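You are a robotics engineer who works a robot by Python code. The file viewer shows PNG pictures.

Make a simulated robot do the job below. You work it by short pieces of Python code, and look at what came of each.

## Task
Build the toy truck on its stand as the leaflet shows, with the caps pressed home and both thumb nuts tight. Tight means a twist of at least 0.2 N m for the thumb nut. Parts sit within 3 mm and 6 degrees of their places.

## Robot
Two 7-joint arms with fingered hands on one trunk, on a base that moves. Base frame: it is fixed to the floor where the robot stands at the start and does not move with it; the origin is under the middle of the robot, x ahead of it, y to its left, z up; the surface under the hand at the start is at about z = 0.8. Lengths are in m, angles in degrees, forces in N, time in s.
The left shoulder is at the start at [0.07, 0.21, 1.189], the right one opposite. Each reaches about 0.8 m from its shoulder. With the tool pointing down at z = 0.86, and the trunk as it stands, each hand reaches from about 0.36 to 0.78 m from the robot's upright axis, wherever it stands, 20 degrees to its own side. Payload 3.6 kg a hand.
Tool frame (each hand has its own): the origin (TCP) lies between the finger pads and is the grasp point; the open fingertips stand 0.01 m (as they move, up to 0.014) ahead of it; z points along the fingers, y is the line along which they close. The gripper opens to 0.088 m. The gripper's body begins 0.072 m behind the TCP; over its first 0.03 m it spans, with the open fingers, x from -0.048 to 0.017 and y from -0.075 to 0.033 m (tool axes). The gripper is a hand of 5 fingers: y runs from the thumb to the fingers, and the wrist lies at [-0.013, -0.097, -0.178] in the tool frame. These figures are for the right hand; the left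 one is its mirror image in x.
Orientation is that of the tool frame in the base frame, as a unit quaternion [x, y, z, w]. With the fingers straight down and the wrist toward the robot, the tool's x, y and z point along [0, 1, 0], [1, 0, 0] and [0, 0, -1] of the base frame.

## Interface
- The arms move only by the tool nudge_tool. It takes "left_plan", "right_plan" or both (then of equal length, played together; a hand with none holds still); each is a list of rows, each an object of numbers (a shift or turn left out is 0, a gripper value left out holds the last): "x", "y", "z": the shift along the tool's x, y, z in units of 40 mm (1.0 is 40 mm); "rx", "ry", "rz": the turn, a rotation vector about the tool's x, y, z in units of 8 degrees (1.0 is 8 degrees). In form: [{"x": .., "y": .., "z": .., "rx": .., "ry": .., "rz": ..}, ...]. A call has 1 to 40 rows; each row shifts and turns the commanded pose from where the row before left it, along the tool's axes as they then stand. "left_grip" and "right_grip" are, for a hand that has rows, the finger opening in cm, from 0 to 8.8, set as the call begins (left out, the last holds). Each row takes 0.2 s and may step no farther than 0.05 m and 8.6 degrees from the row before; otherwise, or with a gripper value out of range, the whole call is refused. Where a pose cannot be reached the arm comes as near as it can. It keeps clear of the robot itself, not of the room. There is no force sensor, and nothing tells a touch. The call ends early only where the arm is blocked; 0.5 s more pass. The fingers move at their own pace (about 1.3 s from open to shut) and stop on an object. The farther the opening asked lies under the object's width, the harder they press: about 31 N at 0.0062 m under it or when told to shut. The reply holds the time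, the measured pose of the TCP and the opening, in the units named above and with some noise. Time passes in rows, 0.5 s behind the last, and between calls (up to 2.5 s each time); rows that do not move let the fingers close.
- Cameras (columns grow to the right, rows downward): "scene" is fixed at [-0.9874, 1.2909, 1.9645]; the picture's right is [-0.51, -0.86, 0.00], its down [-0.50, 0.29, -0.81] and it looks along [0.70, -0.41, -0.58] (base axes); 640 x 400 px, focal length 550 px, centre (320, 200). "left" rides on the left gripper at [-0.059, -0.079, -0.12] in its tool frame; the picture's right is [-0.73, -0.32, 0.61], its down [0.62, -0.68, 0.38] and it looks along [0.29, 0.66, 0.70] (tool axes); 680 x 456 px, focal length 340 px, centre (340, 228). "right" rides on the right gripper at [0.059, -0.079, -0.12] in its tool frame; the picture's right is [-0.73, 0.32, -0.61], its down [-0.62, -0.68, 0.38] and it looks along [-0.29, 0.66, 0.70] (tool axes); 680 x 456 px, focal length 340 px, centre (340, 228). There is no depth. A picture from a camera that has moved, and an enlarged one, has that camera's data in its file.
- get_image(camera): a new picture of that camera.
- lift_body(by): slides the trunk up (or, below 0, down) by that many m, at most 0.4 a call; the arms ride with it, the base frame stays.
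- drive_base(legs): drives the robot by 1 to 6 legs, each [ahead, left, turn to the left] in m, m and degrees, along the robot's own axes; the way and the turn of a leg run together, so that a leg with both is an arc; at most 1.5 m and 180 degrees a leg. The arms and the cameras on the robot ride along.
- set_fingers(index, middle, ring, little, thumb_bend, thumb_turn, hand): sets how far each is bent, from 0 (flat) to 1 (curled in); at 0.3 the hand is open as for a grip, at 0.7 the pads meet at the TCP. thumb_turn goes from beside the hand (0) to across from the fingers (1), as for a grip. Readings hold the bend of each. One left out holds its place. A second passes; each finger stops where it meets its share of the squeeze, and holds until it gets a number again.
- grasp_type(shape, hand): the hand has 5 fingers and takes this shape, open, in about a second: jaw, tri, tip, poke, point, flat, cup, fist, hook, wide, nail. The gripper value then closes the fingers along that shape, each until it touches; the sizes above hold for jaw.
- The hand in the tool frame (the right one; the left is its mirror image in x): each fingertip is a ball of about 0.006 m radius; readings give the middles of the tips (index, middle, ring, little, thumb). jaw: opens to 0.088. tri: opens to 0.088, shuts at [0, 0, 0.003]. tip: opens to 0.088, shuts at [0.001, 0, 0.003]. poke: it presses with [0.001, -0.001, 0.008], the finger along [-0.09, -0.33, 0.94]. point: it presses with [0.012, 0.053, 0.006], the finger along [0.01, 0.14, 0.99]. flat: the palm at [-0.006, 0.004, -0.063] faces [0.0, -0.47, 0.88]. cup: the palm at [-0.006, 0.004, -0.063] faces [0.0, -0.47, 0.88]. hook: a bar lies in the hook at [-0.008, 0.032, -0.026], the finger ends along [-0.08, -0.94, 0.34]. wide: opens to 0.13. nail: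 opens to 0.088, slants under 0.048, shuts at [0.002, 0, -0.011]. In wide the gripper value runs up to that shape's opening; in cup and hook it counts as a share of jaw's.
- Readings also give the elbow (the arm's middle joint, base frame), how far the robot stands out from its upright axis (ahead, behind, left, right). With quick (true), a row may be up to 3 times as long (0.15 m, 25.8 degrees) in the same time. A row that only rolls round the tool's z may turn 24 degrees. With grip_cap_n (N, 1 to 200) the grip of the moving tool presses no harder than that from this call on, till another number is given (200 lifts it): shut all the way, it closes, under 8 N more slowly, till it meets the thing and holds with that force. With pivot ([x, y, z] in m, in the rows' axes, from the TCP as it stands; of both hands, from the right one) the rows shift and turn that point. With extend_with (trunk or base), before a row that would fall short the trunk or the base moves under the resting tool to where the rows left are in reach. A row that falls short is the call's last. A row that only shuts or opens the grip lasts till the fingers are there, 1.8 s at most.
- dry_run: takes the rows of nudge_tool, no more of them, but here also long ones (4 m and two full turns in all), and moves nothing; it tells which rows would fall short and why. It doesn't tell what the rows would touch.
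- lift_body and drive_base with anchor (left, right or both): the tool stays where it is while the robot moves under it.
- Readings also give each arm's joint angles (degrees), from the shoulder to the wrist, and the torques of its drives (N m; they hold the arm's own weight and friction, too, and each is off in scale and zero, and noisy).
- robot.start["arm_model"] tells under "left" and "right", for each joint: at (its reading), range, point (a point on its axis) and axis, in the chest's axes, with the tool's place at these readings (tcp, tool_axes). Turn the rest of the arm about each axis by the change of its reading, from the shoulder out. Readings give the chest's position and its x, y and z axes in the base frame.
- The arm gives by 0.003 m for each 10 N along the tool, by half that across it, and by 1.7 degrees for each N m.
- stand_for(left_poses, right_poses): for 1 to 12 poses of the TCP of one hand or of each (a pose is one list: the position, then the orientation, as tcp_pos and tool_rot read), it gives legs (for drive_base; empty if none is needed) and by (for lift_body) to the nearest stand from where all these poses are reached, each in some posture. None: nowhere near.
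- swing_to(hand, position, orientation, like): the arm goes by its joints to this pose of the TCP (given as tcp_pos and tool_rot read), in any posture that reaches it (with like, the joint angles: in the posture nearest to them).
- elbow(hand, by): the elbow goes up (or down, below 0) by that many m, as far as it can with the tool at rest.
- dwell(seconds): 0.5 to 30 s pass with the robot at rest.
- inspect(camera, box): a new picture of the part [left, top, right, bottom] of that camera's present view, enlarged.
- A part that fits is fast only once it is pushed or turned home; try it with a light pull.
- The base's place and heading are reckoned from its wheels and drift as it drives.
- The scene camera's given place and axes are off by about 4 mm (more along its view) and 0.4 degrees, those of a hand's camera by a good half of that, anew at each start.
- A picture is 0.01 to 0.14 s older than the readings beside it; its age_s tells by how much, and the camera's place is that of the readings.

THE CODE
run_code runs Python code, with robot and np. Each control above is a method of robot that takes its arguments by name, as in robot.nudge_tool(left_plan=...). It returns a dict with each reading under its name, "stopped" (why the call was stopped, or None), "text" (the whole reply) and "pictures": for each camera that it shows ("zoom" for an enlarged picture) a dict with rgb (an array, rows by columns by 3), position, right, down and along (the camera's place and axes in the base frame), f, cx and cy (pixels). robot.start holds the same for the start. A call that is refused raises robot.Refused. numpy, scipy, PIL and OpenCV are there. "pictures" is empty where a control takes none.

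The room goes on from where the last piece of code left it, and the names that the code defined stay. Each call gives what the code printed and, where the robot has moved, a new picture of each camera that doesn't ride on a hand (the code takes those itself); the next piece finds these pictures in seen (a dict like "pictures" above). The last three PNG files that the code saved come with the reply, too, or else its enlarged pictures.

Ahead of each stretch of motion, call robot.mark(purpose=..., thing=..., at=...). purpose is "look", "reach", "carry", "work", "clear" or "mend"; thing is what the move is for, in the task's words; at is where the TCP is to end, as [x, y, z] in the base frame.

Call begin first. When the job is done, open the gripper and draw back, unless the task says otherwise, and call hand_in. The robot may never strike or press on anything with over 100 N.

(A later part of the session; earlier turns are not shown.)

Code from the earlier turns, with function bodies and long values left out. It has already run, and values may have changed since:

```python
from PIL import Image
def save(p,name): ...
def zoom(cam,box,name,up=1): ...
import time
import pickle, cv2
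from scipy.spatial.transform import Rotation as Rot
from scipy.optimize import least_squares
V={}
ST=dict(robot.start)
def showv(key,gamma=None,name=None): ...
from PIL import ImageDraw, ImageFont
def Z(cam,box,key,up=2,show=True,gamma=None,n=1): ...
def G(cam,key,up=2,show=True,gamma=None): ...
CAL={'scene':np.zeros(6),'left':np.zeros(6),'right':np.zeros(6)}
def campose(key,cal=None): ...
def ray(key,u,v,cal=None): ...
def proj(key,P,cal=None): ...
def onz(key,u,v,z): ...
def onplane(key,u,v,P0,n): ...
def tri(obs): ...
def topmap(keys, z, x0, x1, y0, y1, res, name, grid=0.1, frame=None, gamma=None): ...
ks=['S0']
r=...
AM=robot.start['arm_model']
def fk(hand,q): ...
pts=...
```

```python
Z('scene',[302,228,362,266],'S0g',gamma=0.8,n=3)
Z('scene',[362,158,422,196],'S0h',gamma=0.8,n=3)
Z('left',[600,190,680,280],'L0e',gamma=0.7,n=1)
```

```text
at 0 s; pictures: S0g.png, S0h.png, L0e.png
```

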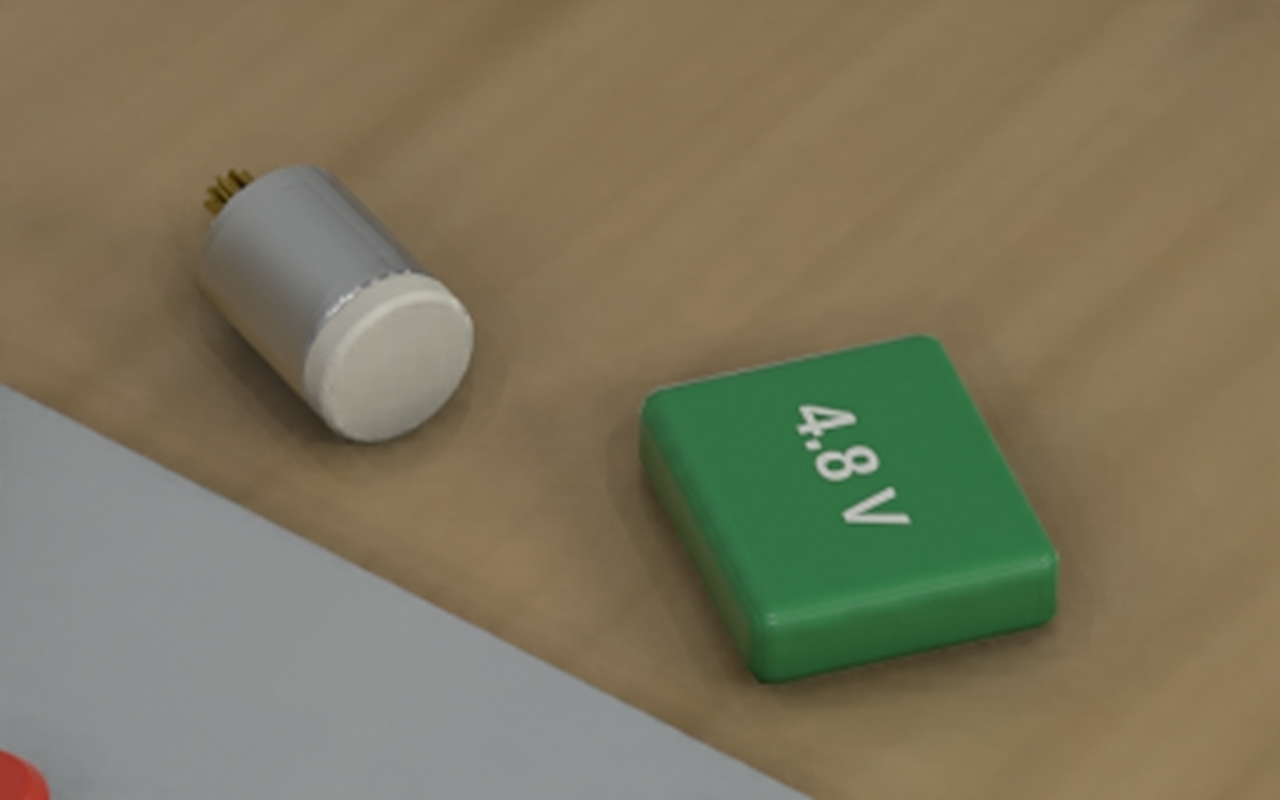

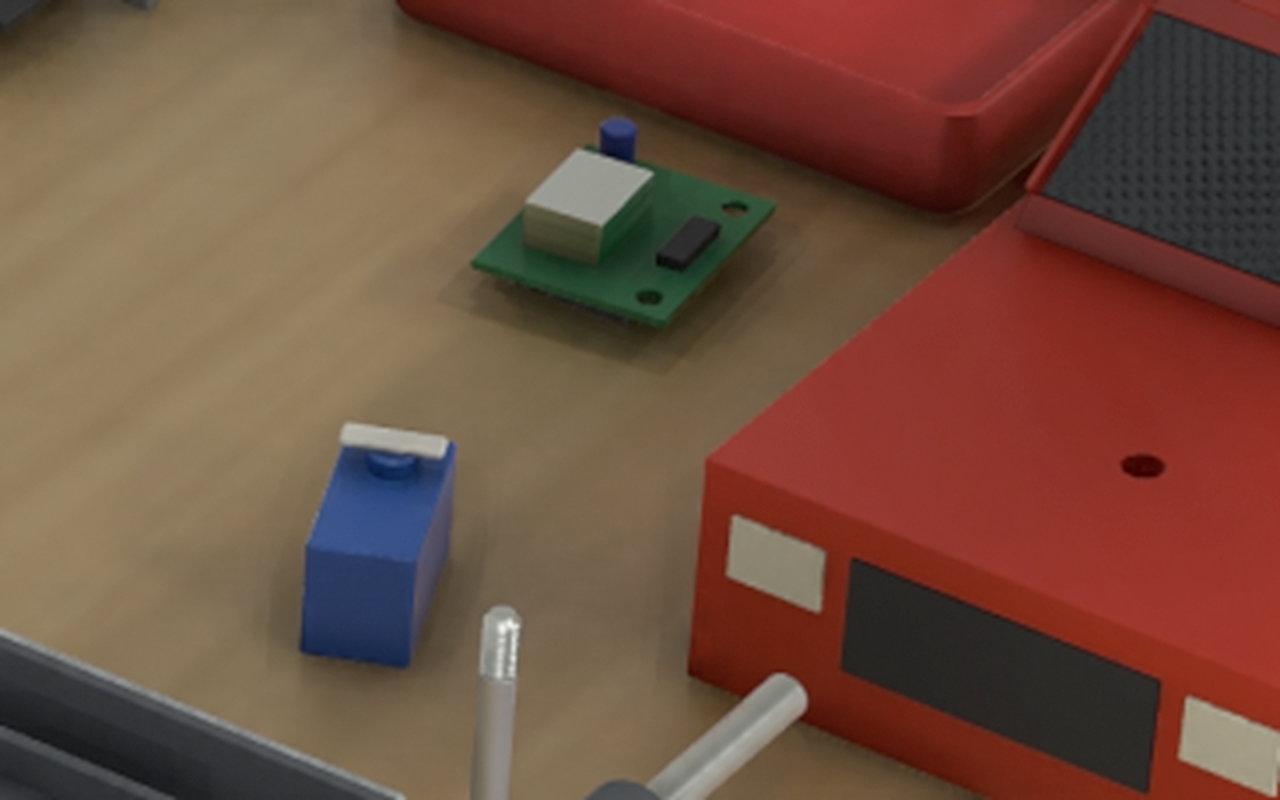

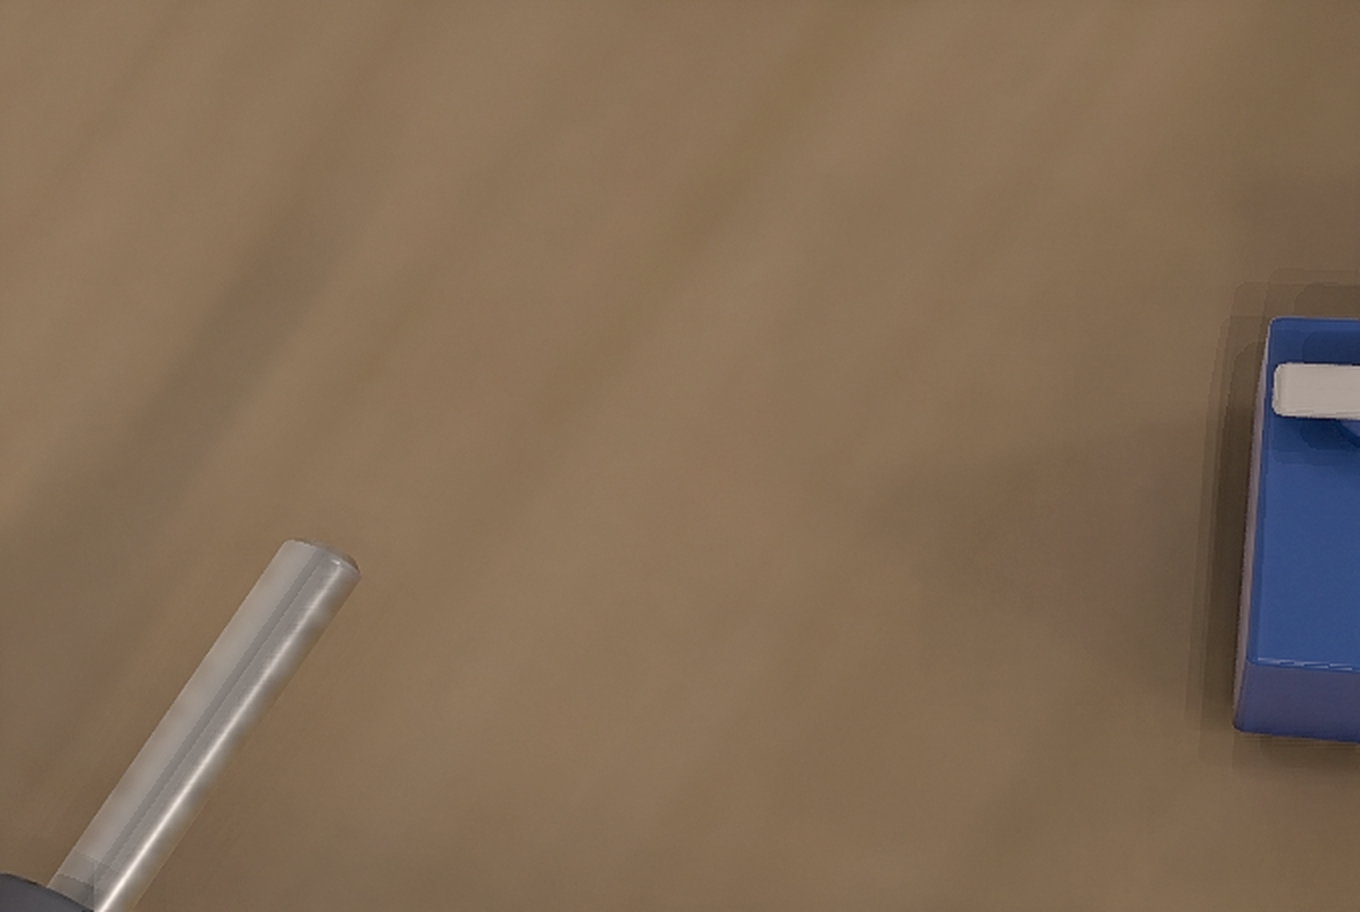

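```python
pts.update if isinstance(pts,dict) else None
OBS={
'rpost':[('L0a',516,383),('S0b',582,95)],
'rpegR':[('L0a',539,293),('S0b',550,205)],
'rpegL':[('L0a',436,441),('S0b',404,313)],
'mpeg1':[('L0a',663,484),('S0b',673,378)],
'mpeg2':[('L0a',869,618),('S0b',880,466)],
'axRL':[('L0a',354,886),('S0b',224,720)],
'axRR':[('L0e',325,553),('S0b',1022,112)],
'cornRL':[('L0a',375,503),('S0b',295,401)],
'batRR':[('L0b',838,201),('S0b',1062,460)],
'batFR':[('L0b',1337,495),('S0c',537,298)],
'blockRL_in':[('L0a',527,528),('S0b',523,337)],
'nut1':[('L0d',212,523),('R0a',327,239)],
'dh1':[('L0d',1074,431),('R0b',191,286),('S0d',519,411)],
'dc1':[('L0d',876,455),('R0b',192,150),('S0d',403,397)],
'dc2':[('L0d',1218,517),('R0b',43,390),('S0d',589,465)],
'dc3':[('R0b',1262,541),('S0d',896,46)],
'dp1':[('R0b',869,408),('S0d',718,170)],
'dp2':[('R0b',826,547),('S0d',835,213)],
'cl1':[('L0d',389,268),('R0a',730,430),('S0d',99,209)],
'cl2':[('L0d',656,97),('R0a',961,692),('S0d',300,178)],
'sv1':[('L0e',1248,659),('S0h',306,543)],
}
def ba(OBS,levels=(),prior={'scene':(0.4,0.004),'left':(0.25,0.0025),'right':(0.25,0.0025)},sig=0.0003,verbose=True):
    names=list(OBS); P0=np.array([tri(OBS[n])[0] for n in names]); cams=['scene','left','right']
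    def unpack(x):
        return {c:x[6*i:6*i+6] for i,c in enumerate(cams)}, x[18:].reshape(-1,3)
    def f(x):
        cal,P=unpack(x); r=[]
        for n,Pn in zip(names,P):
            for o in OBS[n]:
                t,d=ray(*o,cal=cal); r.extend(np.cross(Pn-t,d)/sig)
        for g in levels:
            zs=np.array([P[names.index(n)][2] for n in g]); r.extend((zs-zs.mean())/0.0002)
        for c in cams:
            r.extend(cal[c][:3]/np.radians(prior[c][0])); r.extend(cal[c][3:]/prior[c][1])
        return np.array(r)
    x0=np.concatenate([CAL[c] for c in cams]+[P0.ravel()])
    s=least_squares(f,x0,x_scale=0.001); cal,P=unpack(s.x)
    return cal,dict(zip(names,P))
cal,PP=ba(OBS,levels=[('rpegR','rpegL'),('mpeg1','mpeg2'),('axRL','axRR'),('batRR','batFR'),('dh1','dc1','dc2','dc3'),('dp1','dp2'),('cl1','cl2')])
CAL.update(cal)
for c in cal: print(c,np.degrees(cal[c][:3]),cal[c][3:]*1000)
TH=np.radians(21.7); RT=Rot.from_euler('z',TH).as_matrix()
def T(P): return np.asarray(P)@RT
for n in PP: print(n,T(PP[n])*1000,[float(e) for e in tri(OBS[n])[1]])
```

```text
scene [-0.127  -0.1747  0.1684] [-1.552  -0.8768 -0.7168]
left [ 0.0899 -0.0156 -0.2914] [ 0.7393 -1.2024  1.8756]
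right [ 0.1166 -0.1282  0.0232] [-0.3078  0.9672 -2.0287]
rpost [523.4856 258.4863 922.4692] [0.11, 0.11]
rpegR [545.9726 236.7481 879.0181] [0.18, 0.18]
rpegL [545.7908 280.6006 879.049 ] [0.12, 0.12]
mpeg1 [502.6321 258.5488 871.0751] [0.08, 0.08]
mpeg2 [457.7386 258.182  871.0234] [0.05, 0.05]
axRL [509.5554 378.4534 862.3319] [0.25, 0.25]
axRR [510.7969 138.1267 862.332 ] [0.11, 0.11]
cornRL [552.9577 302.7835 869.1945] [0.05, 0.05]
batRR [440.9377 226.1359 861.6927] [0.01, 0.01]
batFR [383.5297 226.0905 861.6516] [0.07, 0.07]
blockRL_in [516.0189 284.4055 888.0507] [0.36, 0.36]
nut1 [768.8376  17.578  814.0029] [0.08, 0.08]
dh1 [624.1157 -36.5348 814.5439] [0.07, 0.1, 0.13]
dc1 [652.3831 -25.5724 814.2825] [0.08, 0.11, 0.15]
dc2 [595.262  -25.8998 814.451 ] [0.15, 0.11, 0.21]
dc3 [ 652.8178 -256.9593  814.4245] [0.19, 0.19]
dp1 [ 642.8706 -153.8665  825.6606] [0.14, 0.14]
dp2 [ 606.4139 -153.9178  825.6026] [0.23, 0.23]
cl1 [760.9077 -41.0886 823.7107] [0.21, 0.06, 0.17]
cl2 [729.4821 -86.7033 823.6753] [0.21, 0.03, 0.19]
sv1 [444.9716 100.1452 823.7302] [0.04, 0.04]
at 0 s; pictures: none, as the robot has not moved
```

```python
def vert(key,bot,top,z):
    # height of a vertical edge whose foot is on plane z
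    B=onz(key,*bot,z); t,d=ray(key,*top)
    s=np.dot(B[:2]-t[:2],d[:2])/np.dot(d[:2],d[:2]); return B,(t+s*d)[2]-z
def m(key,u,v,z): return (T(onz(key,u,v,z))*1000).round(1)
def vertdown(key,top,bot,ztop):
    return vert(key,top,bot,ztop)
print('servo h',vertdown('S0h',(306,543),(301,652),0.8237)[1])
print('servo', m('S0h',306,543,.8237),m('S0h',416,554,.8237),m('S0h',457,443,.8237),m('S0h',394,441,.830))
zt=0.8025; zm=0.8055
print('mat t',vert('S0e',(1197,314),(1197,296),zt)[1])
print('tongue h',vert('S0e',(364,544),(364,508),zm)[1],'bar h',vert('S0e',(395,738),(395,658),zm)[1])
for nm,uv in dict(h1=(352,463),h2=(528,299),c1=(287,468),c2=(519,257),c3=(592,296),c4=(364,508),n1=(420,459),n2=(546,345),n1b=(480,487),n2b=(606,381)).items(): print(nm,m('S0e',*uv,zm+.008))
for nm,uv in dict(b1=(338,633),b2=(397,662),b3=(864,218),b4=(811,192)).items(): print(nm,m('S0e',*uv,zm+.018))
print('hitch',m('S0e',699,577,zm),m('S0e',736,540,zm),vert('S0e',(699,577),(699,547),zm)[1])
print('cap',m('S0e',80,228,zm),m('S0e',221,228,zm),vert('S0e',(150,228),(149,146),zm)[1])
print('front bumper')
for nm,uv in dict(h=(852,375),c=(920,356),c2=(874,427),c3=(546,245),c4=(500,314)).items(): print(nm,m('S0f',*uv,zm+.008))
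for nm,uv in dict(b1=(204,352),b2=(240,298),b3=(1016,533),b4=(978,590),p1=(412,386),p2=(785,502)).items(): print(nm,m('S0f',*uv,zm+.018))
print('bull',vert('S0f',(785,502),(780,345),zm+.018)[1])
print('bat h',vert('S0g',(766,686),(766,612),zt)[1])
for uv in [(638,392),(934,330),(1062,552),(762,616)]: print(m('S0g',*uv,zt+.014))
print('motor',m('S0g',398,368,zt+.013),m('S0g',272,238,zt+.013),m('S0g',232,197,zt+.013))
print('pcb'); 
for uv in [(471,262),(663,320),(776,206),(587,146),(649,297),(735,207)]: print(m('S0h',*uv,zt+.012))
print('chassis')
print('wall h',vertdown('S0c',(765,634),(760,722),0.8692)[1], m('S0c',765,634,.8692), m('S0c',1014,418,.8692))
print('fpegs',m('S0c',797,526,.879),m('S0c',922,418,.879))
print('fblock',m('S0c',654,442,.888),m('S0c',716,472,.888),m('S0c',864,345,.888),m('S0c',807,320,.888),'post',m('S0c',764,392,.888),vert('S0c',(764,392),(781,126),.888)[1])
print('rblock',m('S0b',461,314,.888),m('S0b',523,337,.888),m('S0b',697,211,.888),m('S0b',639,187,.888),'post',m('S0b',580,259,.888))
print('nest h',vertdown('S0c',(471,343),(470,374),.8617)[1], 'servo nest',vert('S0c',(571,418),(572,377),.854)[1])
for uv in [(462,459),(582,510),(612,484),(500,437),(564,374),(600,347)]: print(m('S0c',*uv,.864))
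print('axles',m('S0c',342,786,.8623),m('S0c',1026,194,.8623),m('S0c',484,662,.8623),m('S0b',392,591,.8623))
print('motor nest')
for uv in [(391,63),(596,193),(293,207),(490,342),(448,52),(603,138),(298,265),(443,365)]: print(m('L0b',*uv,.866))
```

```text
servo h -0.023332994171993637
servo [445.  100.1 823.7] [427.7  91.2 823.7] [441.3  56.7 823.7] [445.6  71.3 830. ]
mat t 0.0037361337637482617
tongue h 0.007402122202471273 bar h 0.016301697810073512
h1 [321.5 644.  813.5]
h2 [322.6 600.  813.5]
c1 [328.5 650.8 813.5]
c2 [329.4 593.5 813.5]
c3 [315.3 593.5 813.5]
c4 [314.1 650.4 813.5]
n1 [314.  637.2 813.5]
n2 [314.2 606.3 813.5]
n1b [303.2 636.4 813.5]
n2b [302.2 606.9 813.5]
b1 [294.5 680.8 823.5]
b2 [284.  680.1 823.5]
b3 [286.5 563.1 823.5]
b4 [296.4 563.4 823.5]
hitch [270.9 624.9 805.5] [271.2 615.4 805.5] 0.006165831047066583
cap [392.3 623.  805.5] [375.1 609.7 805.5] 0.016982683593365633
front bumper
h [353.6 745.4 813.5]
c [348.6 737.  813.5]
c2 [344.7 751.  813.5]
c3 [404.  752.7 813.5]
c4 [399.9 766.5 813.5]
b1 [419.8 803.6 823.5]
b2 [423.  793.1 823.5]
b3 [309.9 761.1 823.5]
b4 [307.1 772.1 823.5]
p1 [392.8 790.8 823.5]
p2 [338.2 775.9 823.5]
bull 0.029577742805927953
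bat h 0.014707655763168903
[364.3 481.3 816.5]
[337.1 441.8 816.5]
[291.8 471.9 816.5]
[318.9 511.  816.5]
motor [397.5 498.3 815.5] [432.1 485.7 815.5] [443.3 481.7 815.5]
pcb
[479.1  -8.4 814.5]
[440.6 -13.1 814.5]
[444.7 -59.4 814.5]
[483.8 -55.9 814.5]
[446.8 -18.2 814.5]
[450.5 -54.4 814.5]
chassis
wall h -0.020569958219805562 [284.5 299.7 869.2] [283.6 212.9 869.2]
fpegs [291.2 279.2 879. ] [291.  235.6 879. ]
fblock [320.6 283.8 888. ] [306.2 284.7 888. ] [306.1 233.2 888. ] [319.1 232.8 888. ] post [312.9 257.6 888. ] 0.06055612480277717
rblock [529.4 285.3 888. ] [516.5 284.4 888. ] [516.1 233.4 888. ] [528.9 233.4 888. ] post [523.3 258.5 888. ]
nest h -0.007411832336528756 servo nest 0.009756174021223196
[363.5 282.2 864. ]
[336.3 281.9 864. ]
[336.4 271.5 864. ]
[361.7 271.8 864. ]
[363.4 247.1 864. ]
[362.9 235.3 864. ]
axles [325.4 377.8 862.3] [325.9 137.8 862.3] [325.7 330.9 862.3] [509.8 330.7 862.3]
motor nest
[496.4 244.2 866. ]
[464.4 244.3 866. ]
[496.2 272.6 866. ]
[464.5 272.3 866. ]
[490.8 237.8 866. ]
[467.6 236.6 866. ]
[490.9 279.9 866. ]
[467.7 279.4 866. ]
at 0 s; pictures: none, as the robot has not moved
```

```python
def Rdown(psi,tx=0,ty=0):
    a=np.radians(psi); y=np.array([np.cos(a),np.sin(a),0]); z=np.array([0,0,-1.]); R=np.array([np.cross(y,z),y,z]).T
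    return R@Rot.from_euler('x',tx,degrees=True).as_matrix()@Rot.from_euler('y',ty,degrees=True).as_matrix()
def pose7(P,R): return list(RT@np.array(P))+list(Rot.from_matrix(RT@R).as_quat())
LP={'rb_pick':([.322,.622,.815],Rdown(90)),'rb_place':([.546,.258,.88],Rdown(-90)),
'fb_pick':([.375,.752,.815],Rdown(15)),'fb_place':([.291,.258,.88],Rdown(-75-15)),
'motor':([.41,.49,.818],Rdown(70)),'motor_pl':([.48,.258,.87],Rdown(0)),'bat':([.328,.476,.812],Rdown(-34)),'bat_pl':([.412,.258,.865],Rdown(0)),
'nut2':([.726,.615,.81],Rdown(20)),'ant':([.63,.769,.83],Rdown(20))}
RP={'servo':([.44,.08,.818],Rdown(21)),'servo_pl':([.35,.258,.872],Rdown(0)),'clamp':([.74,-.06,.82],Rdown(-35)),'clamp_pl':([.48,.258,.885],Rdown(90)),
'deck':([.624,-.14,.817],Rdown(0)),'deck_pl':([.418,.258,.89],Rdown(90)),'nut1':([.769,.018,.81],Rdown(0)),'body':([.335,-.13,.87],Rdown(90))}
r=robot.stand_for(left_poses=[pose7(*v) for v in LP.values()],right_poses=[pose7(*v) for v in RP.values()]); print(r['text'])
r=robot.stand_for(left_poses=[pose7(*v) for v in list(LP.values())[:8]],right_poses=[pose7(*v) for v in list(RP.values())[:2]]); print(r['text'])
print(T(onz('S0',858,592,0.0)), T(onz('S0',585,695,0.8025)),T(onz('S0',296,508,0.8025)),T(onz('S0',955,338,0.8025)),T(onz('S0',712,237,0.8025)))
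print('leaflet',T(onz('S0',531,445,0.8025)),T(onz('S0',676,342,0.8025)))
print(T(tri([('S0',615,200),('L0',712,130)])[0]))
```

```text
legs: [[0.075, 0.375, 0.0], [0.0, 0.0, 30.0]]
by: 0.2
legs: [[-0.075, 0.15, 0.0]]
by: -0.3
[ 0.3306 -0.2826  0.    ] [0.21   0.8597 0.8025] [0.8188 0.8573 0.8025] [ 0.2025 -0.2584  0.8025] [ 0.8296 -0.3214  0.8025]
leaflet [0.6318 0.5058 0.8025] [0.6295 0.0887 0.8025]
[0.7757 0.0914 1.0652]
at 0 s; pictures: scene
```

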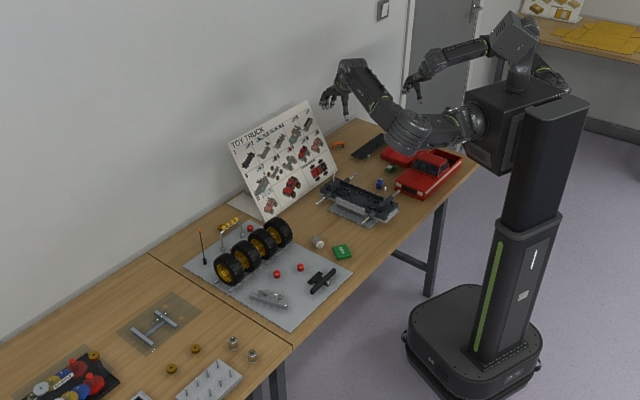

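```python
def rodr(a,th):
    K=np.array([[0,-a[2],a[1]],[a[2],0,-a[0]],[-a[1],a[0],0]]); return np.eye(3)+np.sin(th)*K+(1-np.cos(th))*K@K
_AM={h:dict(ax=[np.array(a)/np.linalg.norm(a) for a in AM[h]['axis']],pt=np.array(AM[h]['point']),at=np.array(AM[h]['at']),rng=np.array(AM[h]['range']),tcp=np.array(AM[h]['tcp'])) for h in AM}
for h in _AM:
    U,_,W=np.linalg.svd(np.array(AM[h]['tool_axes']).T); _AM[h]['T']=U@W
def fk(hand,q):
    m=_AM[hand]; R=np.eye(3); t=np.zeros(3); pts=[]; axs=[]
    for i in range(7):
        a=m['ax'][i]; p=m['pt'][i]; pts.append(R@p+t); axs.append(R@a)
        Ri=rodr(a,np.radians(q[i]-m['at'][i])); t=t+R@(p-Ri@p); R=R@Ri
    return R@m['tcp']+t, R@m['T'], np.array(pts), np.array(axs)
def ik(hand,P,R,q0,iters=60,center=0.3):
    m=_AM[hand]; lo,hi=m['rng'].T; q=np.array(q0,float)
    for it in range(iters):
        p,Rc,pts,axs=fk(hand,q)
        e=np.concatenate([P-p,0.2*Rot.from_matrix(R@Rc.T).as_rotvec()])
        J=np.vstack([np.cross(axs,p-pts).T,0.2*axs.T])
        Jp=J.T@np.linalg.inv(J@J.T+1e-4*np.eye(6))
        mg_lo=np.maximum(q-lo,1); mg_hi=np.maximum(hi-q,1)
        g=np.clip(400*(1/mg_lo**2-1/mg_hi**2),-2,2)*center*0.2*(it<iters-8)
        dq=Jp@e+(np.eye(7)-Jp@J)@g
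        n=np.abs(dq).max(); 
        if n>0.3: dq*=0.3/n
        q=np.clip(q+np.degrees(dq),lo,hi)
    p,Rc,pts,axs=fk(hand,q)
    err=np.linalg.norm(P-p)+0.2*np.linalg.norm(Rot.from_matrix(R@Rc.T).as_rotvec())
    return q,err,np.minimum(q-lo,hi-q).min(),pts[3]
SEED={'left':[[20,40,-20,90,60,-40,0],[54,90,-60,110,90,-60,30],[30,20,0,80,0,-30,0]],'right':[[20,40,-20,90,60,-40,0],[54,90,-60,110,90,-60,30],[30,20,0,80,0,-30,0]]}
def best(hand,P,R,stand):
    ub,vb,zc=stand[:3]; hd=stand[3] if len(stand)>3 else 0
    Rb=Rot.from_euler('z',hd,degrees=True).as_matrix()
    Pc=Rb.T@(np.array(P)-np.array([ub,vb,zc])); b=None
    for s in SEED[hand]:
        q,err,mg,el=ik(hand,Pc,Rb.T@R,s,iters=40)
        sc=mg if err<0.002 else -err*1000
        if b is None or sc>b[0]: b=(sc,q,el)
    return b
LP['rb180']=([.29,.622,.818],Rdown(180)); LP['rb0']=([.578,.258,.885],Rdown(0))
LP['wh_pick']=([.52,.75,.87],Rdown(90)); LP['wh_pick-']=([.52,.75,.87],Rdown(-90));LP['whF+']=([.326,.35,.89],Rdown(-90)); LP['whF-']=([.326,.165,.89],Rdown(-90)); LP['whF+90']=([.326,.35,.89],Rdown(90)); LP['whF-90']=([.326,.165,.89],Rdown(90))
stands=[(-0.10,0.27,1.30),(-0.10,0.27,1.40),(-0.05,0.30,1.33),(-0.05,0.22,1.25),(0.03,0.25,1.25),(0.03,0.35,1.35)]
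print(stands)
for h,D in (('left',LP),('right',RP)):
    for k,(P,R) in D.items():
        print(h[0],k.ljust(10),[int(best(h,P,R,s)[0]) for s in stands])
```

```text
[(-0.1, 0.27, 1.3), (-0.1, 0.27, 1.4), (-0.05, 0.3, 1.33), (-0.05, 0.22, 1.25), (0.03, 0.25, 1.25), (0.03, 0.35, 1.35)]
l rb_pick    [-3, 14, 0, -2, 0, 3]
l rb_place   [-52, -104, -28, 19, 28, 21]
l fb_pick    [58, 42, 56, 58, 41, 45]
l fb_place   [36, 45, 38, 24, 12, 36]
l motor      [0, 14, 1, 0, 0, 2]
l motor_pl   [19, 20, 15, 11, 0, 12]
l bat        [43, 66, 40, 28, 16, 34]
l bat_pl     [11, 25, 11, 1, -3, 11]
l nut2       [-161, -234, -128, -98, -10, -52]
l ant        [-108, -162, -68, -69, 41, 34]
l rb180      [7, -7, 4, 12, 4, 10]
l rb0        [-2, -53, 16, 20, 12, 18]
l wh_pick    [-21, -74, 19, 19, 11, 7]
l wh_pick-   [-119, -162, -79, -95, -90, -2]
l whF+       [33, 39, 38, 28, 13, 33]
l whF-       [35, 29, 33, 32, 26, 26]
l whF+90     [-24, -8, -60, -64, -135, -152]
l whF-90     [-116, -103, -154, -36, -97, -187]
r servo      [46, 51, 50, 32, 26, 49]
r servo_pl   [6, 22, 13, -4, 0, 20]
r clamp      [-173, -225, -142, -92, -13, -89]
r clamp_pl   [22, -35, 28, 27, 31, 34]
r deck       [-84, -139, -67, 28, 48, -52]
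r deck_pl    [29, 31, 33, 31, 32, 39]
r nut1       [-190, -239, -164, -114, -36, -106]
r body       [15, 11, 17, 22, 30, 19]
at 0 s; pictures: none, as the robot has not moved
```

```python
RNG=_AM['left']['rng']
R0T=np.array([[0,0.8,-0.6],[1,0,0],[0,-0.6,-0.8]])
MIR=np.diag([1.,-1,1]); MX=np.diag([-1.,1,1])
SW=np.radians(np.arange(-180,180,6.))
def aik(hand,Pc,Rc,both=True):
    # pose in chest frame -> all postures over the swivel (as left arm; right is mirrored)
    if hand=='right': Pc=MIR@Pc; Rc=MIR@Rc@MX
    S=np.array([0.068,0.21,0]); W=Pc+Rc@np.array([0.013,-0.097,-0.178])-S; d=np.linalg.norm(W)
    e=np.array([0.029,0,-0.307]); f=np.array([-0.029,0,-0.291]); le,lf=np.linalg.norm(e),np.linalg.norm(f)
    c=(d*d-le*le-lf*lf)/(2*le*lf)
    if c>0.985: return None,(le+lf)*0.996-d
    q4=np.arccos(max(c,-1))+np.arctan2(0.029,0.307)+np.arctan2(0.029,0.291)
    R4=rodr(np.array([0,-1.,0]),q4); w0=e+R4@f; w0/=np.linalg.norm(w0); w=W/d
    ax=np.cross(w0,w); n=np.linalg.norm(ax); Ra=rodr(ax/n,np.arctan2(n,w0@w))
    Ru=Rot.from_rotvec(SW[:,None]*w).as_matrix()@Ra
    a=Rot.from_matrix(Ru).as_euler('YXZ')
    q123=np.stack([-a[:,0],a[:,1],a[:,2]],1)
    q123b=np.stack([-a[:,0]+np.pi,np.pi-a[:,1],a[:,2]+np.pi],1)
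    Rw=np.swapaxes(Ru@R4,1,2)@(Rc@R0T.T)
    b=Rot.from_matrix(Rw).as_euler('ZYZ')
    w1=np.stack([b[:,0],-b[:,1],b[:,2]],1); w2=np.stack([b[:,0]+np.pi,b[:,1],b[:,2]+np.pi],1)
    Q=[np.hstack([s,np.full((len(SW),1),q4),ww]) for s in (q123,q123b) for ww in ((w1,w2) if both else (w1,))]
    Q=np.degrees(np.vstack(Q)); Q=(Q+180)%360-180
    el=np.tile(Ru@e+S,(len(Q)//len(SW),1))
    mg=np.minimum(Q-RNG[:,0],RNG[:,1]-Q).min(1)
    if hand=='right': el=el@MIR
    return (Q,mg,el),0
import warnings; warnings.filterwarnings('ignore')
def marg(hand,P,R,stand,both=False,full=False):
    ub,vb,zc,hd=stand; Rb=Rot.from_euler('z',hd,degrees=True).as_matrix()
    s,e=aik(hand,Rb.T@(np.array(P)-np.array([ub,vb,zc])),Rb.T@R,both)
    if s is None: return (e*1000-1,None,None) if full else e*1000-1
    Q,mg,el=s; mg=np.where(el[:,2]+zc>0.95,mg,-99); i=mg.argmax()
    return (mg[i],Q[i],el[i]) if full else mg[i]
print(marg('left',T(ST['left_tcp_pos']),RT.T@Rot.from_quat(ST['left_tool_rot']).as_matrix(),(0,0,1.189,-21.7),full=True))
print(marg('right',T(ST['right_tcp_pos']),RT.T@Rot.from_quat(ST['right_tool_rot']).as_matrix(),(0,0,1.189,-21.7),full=True))
OPS={
'rb':[('left',[.322,.622,.815],90,[.546,.258,.88],-90),('left',[.322,.622,.815],-90,[.546,.258,.88],90)],
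'fb':[('left',[.375,.752,.815],15,[.291,.258,.88],-90+180),('left',[.375,.752,.815],195,[.291,.258,.88],-90)],
'motor':[('left',[.41,.49,.818],70,[.48,.258,.87],0),('left',[.41,.49,.818],-110,[.48,.258,.87],180)],
'bat':[('left',[.328,.476,.812],-34,[.412,.258,.865],0)],
'servo':[('right',[.44,.08,.818],21,[.35,.258,.872],0)],
'clamp':[('right',[.74,-.06,.82],-35,[.48,.258,.885],90)],
'deck':[('right',[.624,-.14,.817],0,[.418,.258,.89],-90),('right',[.624,-.14,.817],180,[.418,.258,.89],90)],
'pcb':[('right',[.46,-.035,.817],96,[.41,.258,.895],90)],
}
def opm(o,st3,zs=(1.1,1.2,1.3,1.39)):
    h,P1,a1,P2,a2=o
    return (max(marg(h,P1,Rdown(a1),(st3[0],st3[1],z,st3[2])) for z in zs), max(marg(h,P2,Rdown(a2),(st3[0],st3[1],z,st3[2])) for z in zs))
for st in [(0,0.1,0),(0,0.2,0),(-0.05,0.15,0),(-0.05,0.25,0),(0.03,0.15,0),(-0.03,0.15,15),(-0.03,0.15,-15)]:
    print(st,{k:[tuple(int(x) for x in opm(o,st)) for o in v] for k,v in OPS.items()})
```

```text
(np.float64(21.648076512981575), array([ 49.0862, 124.328 , -34.1475, 118.6922, 114.0472, -59.3519,   7.9473]), array([-0.037 ,  0.4727,  0.1227]))
(np.float64(20.995050787853586), array([ 124.1592,   13.9201, -121.3592,  104.6193,   78.2272,  -60.0049,   94.5384]), array([ 0.328 , -0.2598,  0.1582]))
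(0, 0.1, 0) {'rb': [(24, 30), (12, 8)], 'fb': [(47, 5), (-20, 38)], 'motor': [(21, 31), (15, 0)], 'bat': [(54, 28)], 'servo': [(38, 9)], 'clamp': [(-4, 27)], 'deck': [(50, -19), (-64, 31)], 'pcb': [(41, 31)]}
(0, 0.2, 0) {'rb': [(17, 35), (27, 1)], 'fb': [(64, 9), (0, 39)], 'motor': [(14, 25), (27, -2)], 'bat': [(52, 23)], 'servo': [(46, 16)], 'clamp': [(26, 39)], 'deck': [(48, -2), (-74, 43)], 'pcb': [(32, 43)]}
(-0.05, 0.15, 0) {'rb': [(21, 24), (15, 0)], 'fb': [(62, 4), (-20, 46)], 'motor': [(20, 34), (15, -14)], 'bat': [(65, 27)], 'servo': [(46, 13)], 'clamp': [(-47, 30)], 'deck': [(46, -13), (-116, 36)], 'pcb': [(30, 36)]}
(-0.05, 0.25, 0) {'rb': [(14, 28), (28, -12)], 'fb': [(62, 3), (-5, 49)], 'motor': [(13, 30), (24, -3)], 'bat': [(56, 22)], 'servo': [(56, 20)], 'clamp': [(-48, 39)], 'deck': [(43, 1), (-132, 43)], 'pcb': [(21, 43)]}
(0.03, 0.15, 0) {'rb': [(20, 38), (22, 6)], 'fb': [(49, 9), (-3, 34)], 'motor': [(18, 26), (25, 5)], 'bat': [(54, 27)], 'servo': [(39, 13)], 'clamp': [(28, 37)], 'deck': [(52, -8), (-37, 39)], 'pcb': [(39, 38)]}
(-0.03, 0.15, 15) {'rb': [(20, 14), (14, -9)], 'fb': [(53, 2), (-41, 43)], 'motor': [(20, 32), (11, -13)], 'bat': [(65, 28)], 'servo': [(41, 16)], 'clamp': [(25, 46)], 'deck': [(58, 0), (-48, 48)], 'pcb': [(36, 49)]}
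(-0.03, 0.15, -15) {'rb': [(21, 35), (18, 8)], 'fb': [(43, 5), (-10, 35)], 'motor': [(20, 27), (22, 4)], 'bat': [(35, 27)], 'servo': [(37, 9)], 'clamp': [(-84, 9)], 'deck': [(40, -3), (-151, 17)], 'pcb': [(25, 18)]}
at 0 s; pictures: none, as the robot has not moved
```

```python
t0=time.time()
Z('scene',[305,50,385,130],'S0hand',gamma=0.6,n=2)
Z('scene',[385,40,465,115],'S0hand2',gamma=0.6,n=2)
Z('left',[230,170,450,456],'L0hand',gamma=0.6)
print(time.time()-t0)
```

```text
7.55729603767395
at 0 s; pictures: S0hand.png, S0hand2.png, L0hand.png
```

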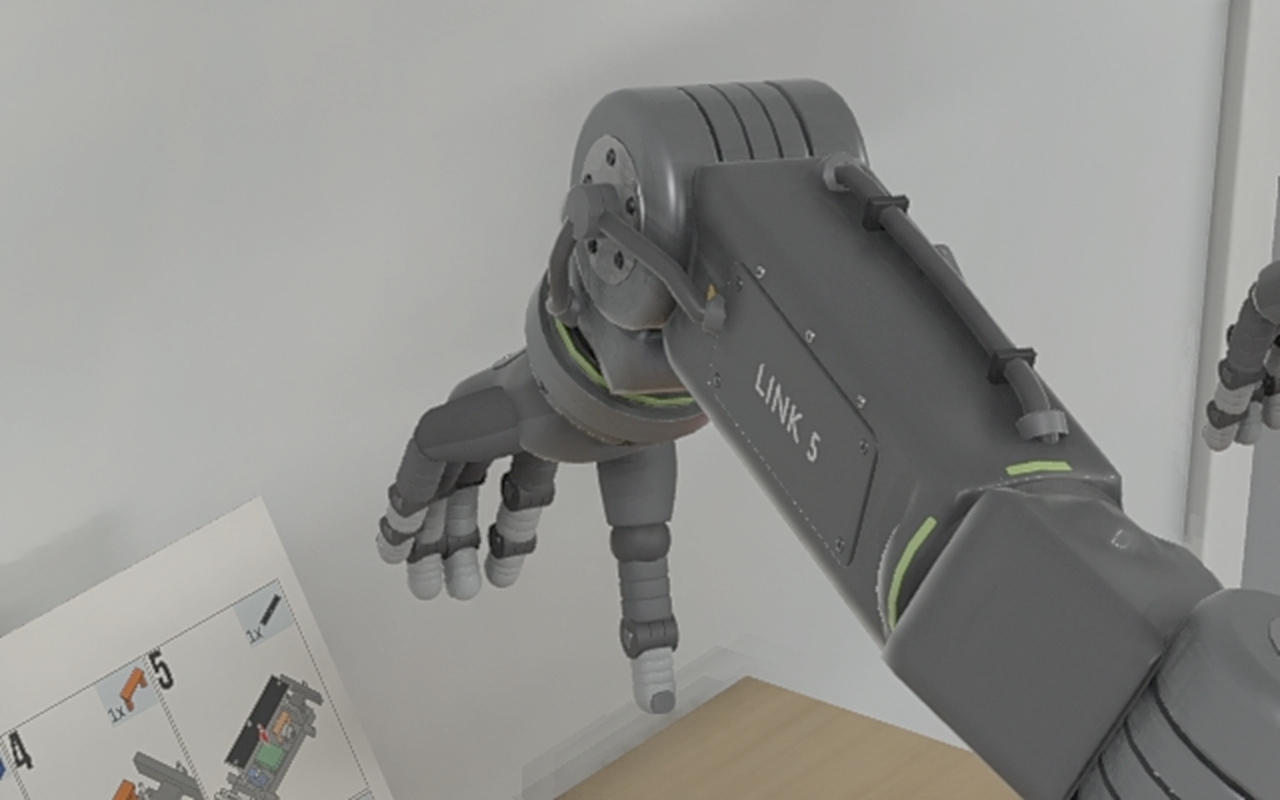

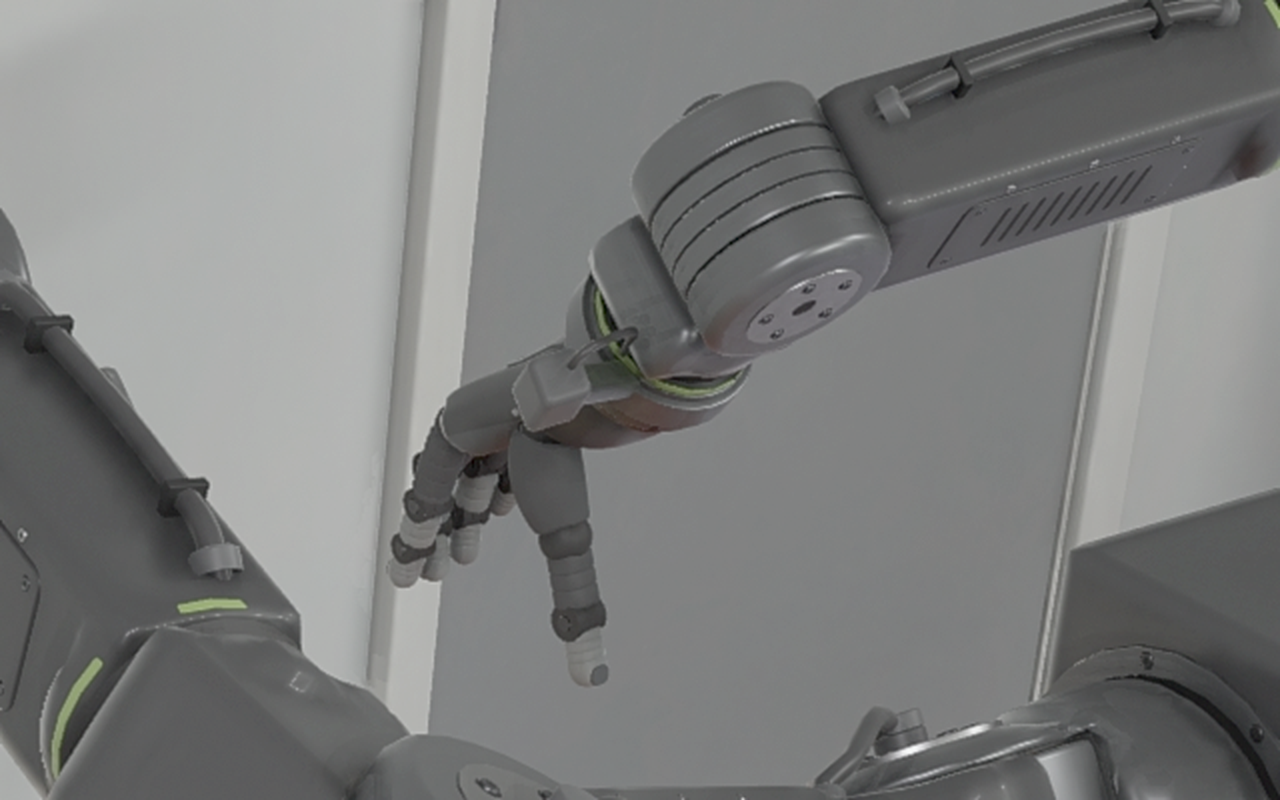

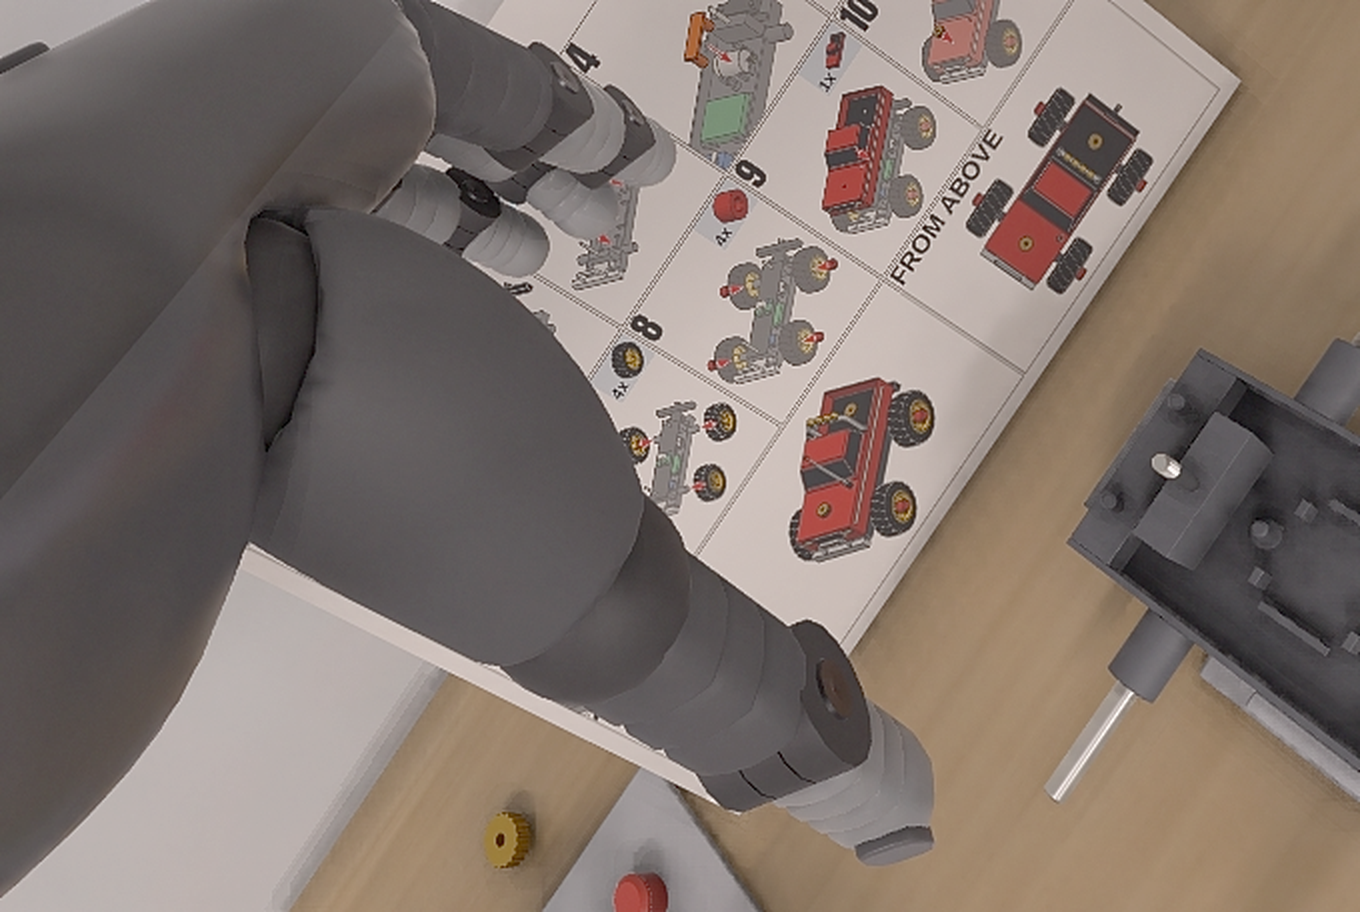

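```python
O2={
'rb_pick':('left',[.322,.622,.815],91),'rb_pl':('left',[.546,.258,.88],-90),
'fb_pick16':('left',[.372,.767,.815],16),'fb_pl90':('left',[.275,.258,.88],90),
'fb_pick-74':('left',[.365,.783,.815],-74),'fb_pl0':('left',[.259,.28,.88],0),
'mot70':('left',[.41,.49,.818],70),'mot_pl0':('left',[.48,.258,.87],0),
'mot-20':('left',[.41,.49,.818],-20),'mot_pl-90':('left',[.48,.258,.87],-90),
'bat':('left',[.328,.476,.812],-34),'bat_pl':('left',[.412,.258,.865],0),
'sv':('right',[.44,.08,.818],111),'sv_pl':('right',[.35,.258,.872],90)}
for st in [(0,0.2,0),(-0.05,0.2,0),(-0.08,0.2,0),(-0.1,0.2,0),(-0.08,0.15,0),(-0.08,0.25,0)]:
    print(st)
    print('   ',{k:[int(marg(h,P,Rdown(a),(st[0],st[1],z,st[2]))) for z in (1.19,1.3,1.39)] for k,(h,P,a) in O2.items()})
for k in ['rb_pick','rb_pl','fb_pl90','fb_pl0']:
    h,P,a=O2[k]
    for z in (1.25,1.39): print(k,z,marg(h,P,Rdown(a),(-0.07,0.2,z,0),full=True))
```

```text
(0, 0.2, 0)
    {'rb_pick': [3, 6, 16], 'rb_pl': [34, 35, 24], 'fb_pick16': [48, 67, 49], 'fb_pl90': [9, 5, 3], 'fb_pick-74': [3, -31, -79], 'fb_pl0': [-8, 9, 27], 'mot70': [0, 6, 14], 'mot_pl0': [17, 19, 25], 'mot-20': [22, 40, 60], 'mot_pl-90': [38, 43, 45], 'bat': [13, 32, 52], 'bat_pl': [11, 12, 23], 'sv': [33, 35, 30], 'sv_pl': [28, 42, 43]}
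(-0.05, 0.2, 0)
    {'rb_pick': [3, 9, 16], 'rb_pl': [26, 24, -39], 'fb_pick16': [56, 66, 36], 'fb_pl90': [5, 4, 3], 'fb_pick-74': [-11, -55, -101], 'fb_pl0': [-2, 13, 25], 'mot70': [3, 9, 16], 'mot_pl0': [21, 24, 31], 'mot-20': [32, 49, 66], 'mot_pl-90': [36, 37, 32], 'bat': [20, 39, 59], 'bat_pl': [16, 17, 25], 'sv': [26, 27, -15], 'sv_pl': [38, 44, 39]}
(-0.08, 0.2, 0)
    {'rb_pick': [4, 10, 18], 'rb_pl': [19, -25, -65], 'fb_pick16': [56, 60, 20], 'fb_pl90': [1, 3, 0], 'fb_pick-74': [-28, -70, -116], 'fb_pl0': [1, 12, 24], 'mot70': [5, 11, 18], 'mot_pl0': [24, 28, 35], 'mot-20': [38, 55, 64], 'mot_pl-90': [32, 32, -14], 'bat': [26, 44, 64], 'bat_pl': [17, 21, 27], 'sv': [22, 19, -38], 'sv_pl': [42, 42, 36]}
(-0.1, 0.2, 0)
    {'rb_pick': [4, 11, 20], 'rb_pl': [-10, -43, -82], 'fb_pick16': [55, 55, -10], 'fb_pl90': [-2, 0, -4], 'fb_pick-74': [-39, -81, -127], 'fb_pl0': [4, 11, 23], 'mot70': [6, 13, 20], 'mot_pl0': [24, 29, 35], 'mot-20': [42, 57, 58], 'mot_pl-90': [29, 28, -31], 'bat': [29, 47, 68], 'bat_pl': [19, 22, 29], 'sv': [19, -4, -54], 'sv_pl': [41, 40, 33]}
(-0.08, 0.15, 0)
    {'rb_pick': [9, 14, 23], 'rb_pl': [16, -22, -63], 'fb_pick16': [60, 42, -30], 'fb_pl90': [1, 3, 1], 'fb_pick-74': [-66, -106, -150], 'fb_pl0': [-2, 13, 28], 'mot70': [7, 14, 21], 'mot_pl0': [25, 30, 38], 'mot-20': [42, 60, 58], 'mot_pl-90': [30, 31, -12], 'bat': [31, 49, 67], 'bat_pl': [18, 22, 30], 'sv': [25, 22, -40], 'sv_pl': [37, 34, 27]}
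(-0.08, 0.25, 0)
    {'rb_pick': [1, 8, 13], 'rb_pl': [18, -31, -71], 'fb_pick16': [51, 65, 45], 'fb_pl90': [0, 0, -3], 'fb_pick-74': [4, -36, -84], 'fb_pl0': [7, 12, 22], 'mot70': [4, 10, 15], 'mot_pl0': [23, 27, 30], 'mot-20': [34, 52, 63], 'mot_pl-90': [33, 33, -21], 'bat': [22, 40, 61], 'bat_pl': [17, 20, 25], 'sv': [19, 17, -39], 'sv_pl': [40, 45, 43]}
rb_pick 1.25 (np.float64(6.838000694654909), array([  86.0264,   57.5818, -137.2685,  102.2339,   51.2592,  -74.162 ,  156.3447]), array([ 0.2473,  0.4586, -0.0338]))
rb_pick 1.39 (np.float64(17.5905013423114), array([  8.2445,  -5.4095,  31.6302,  71.9013, -45.9069, -62.5841,  75.6696]), array([ 0.1365,  0.1962, -0.3004]))
rb_pl 1.25 (np.float64(19.694781111572013), array([  74.4347,    7.0866, -105.0961,   26.3488,  138.4254,  -61.3052,  -87.8271]), array([ 0.3628,  0.2201, -0.09  ]))
rb_pl 1.39 (np.float64(-56.7892812330828), None, None)
fb_pl90 1.25 (np.float64(4.42870035393608), array([ 102.0125,  -10.5349, -139.8323,  104.9186,  102.2932,  -72.5738, -167.5713]), array([0.3645, 0.1355, 0.0404]))
fb_pl90 1.39 (np.float64(1.666345623807473), array([  74.6157,   -9.8318, -143.2345,   81.2149,   85.943 ,  -75.1781, -170.3337]), array([ 0.3506,  0.1405, -0.1019]))
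fb_pl0 1.25 (np.float64(7.235971600115789), array([-28.7405, -15.764 , -20.5014, 135.9764, -26.2121, -73.7527,   2.3216]), array([-0.0489,  0.1168, -0.2697]))
fb_pl0 1.39 (np.float64(24.966729275725243), array([-24.135 ,   1.9667, -23.6561, 110.5988, -24.4699, -54.1439,  28.5574]), array([-0.0334,  0.2089, -0.2912]))
at 0 s; pictures: none, as the robot has not moved
```

```python
LOG=[]
def upd(r):
    for k,v in r.items():
        if k not in ('pictures','text'): ST[k]=v
    LOG.append({k:v for k,v in r.items() if k!='pictures'})
    if r.get('stopped'): print('STOPPED:',r['stopped'])
    return r
def leg_to(uv,hd):
    x,y,h=ST['robot x, y, heading']; goal=(RT@np.array([uv[0],uv[1],0]))[:2]
    th=np.radians(hd+21.7-h); hr=np.radians(h)
    d=np.array([[np.cos(hr),np.sin(hr)],[-np.sin(hr),np.cos(hr)]])@(goal-np.array([x,y]))
    Vm=np.eye(2) if abs(th)<1e-6 else np.array([[np.sin(th),-(1-np.cos(th))],[1-np.cos(th),np.sin(th)]])/th
    a=np.linalg.solve(Vm,d); return [float(a[0]),float(a[1]),float(np.degrees(th))]
leg=leg_to((-0.02,0.29),0); print(leg)
robot.mark(purpose='reach',thing='rear bumper',at=list(RT@np.array([.322,.622,.813])))
r=upd(robot.drive_base(legs=[leg])); print(r['text']); print(r['pictures'].keys())
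G('left','L1'); G('right','R1')
```

```text
[-0.07004334544734404, 0.2855372132816034, 21.7]
t: 2.9
left_tcp_pos: [0.0289, 0.8148, 1.1785]
left_tool_rot: [0.559, 0.829, -0.001, 0.0]
left_grip_width: 0.088
left_shape: jaw
left_bend: [0.3, 0.3, 0.3, 0.3, 0.3, 0.97]
left_fingertips: [[-0.0042, 0.0488, 0.0023], [0.0084, 0.05, 0.0026], [0.0223, 0.0501, -0.0003], [0.0356, 0.048, -0.0165], [0.0, -0.0492, 0.0014]]
left_joint angles: [54.2, 121.9, -35.5, 119.7, 111.4, -63.2, 9.9]
left_joint torques: [1.17, 7.34, 5.78, -2.59, -0.11, 0.5, -0.1]
left_elbow: [-0.3373, 0.7002, 1.2963]
right_tcp_pos: [0.3584, 0.4667, 1.0527]
right_tool_rot: [0.559, 0.829, -0.001, 0.001]
right_grip_width: 0.0877
right_shape: jaw
right_bend: [0.3, 0.3, 0.3, 0.3, 0.3, 0.97]
right_fingertips: [[0.0057, 0.0493, 0.0022], [-0.0095, 0.0507, 0.0029], [-0.0234, 0.0499, -0.0001], [-0.036, 0.0484, -0.0162], [-0.0004, -0.0499, 0.0008]]
right_joint angles: [104.1, 21.3, -97.9, 105.6, 64.8, -80.9, 87.9]
right_joint torques: [12.65, 0.41, 6.31, -2.71, -0.47, 0.07, -0.04]
right_elbow: [0.3164, 0.1275, 1.2583]
trunk travel left (down, up): [-0.725, 0.215]
robot x, y, heading: [-0.1248, 0.2657, 21.8]
stands out: [0.586, 0.267, 0.548, 0.352]
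chest position: [-0.1228, 0.2693, 1.1894]
chest axes: [[0.9272, 0.3746, -0.002], [-0.3746, 0.9272, -0.0009], [0.0015, 0.0016, 1.0]]
dict_keys([])
at 3 s; pictures: scene, L1.png, R1.png
```

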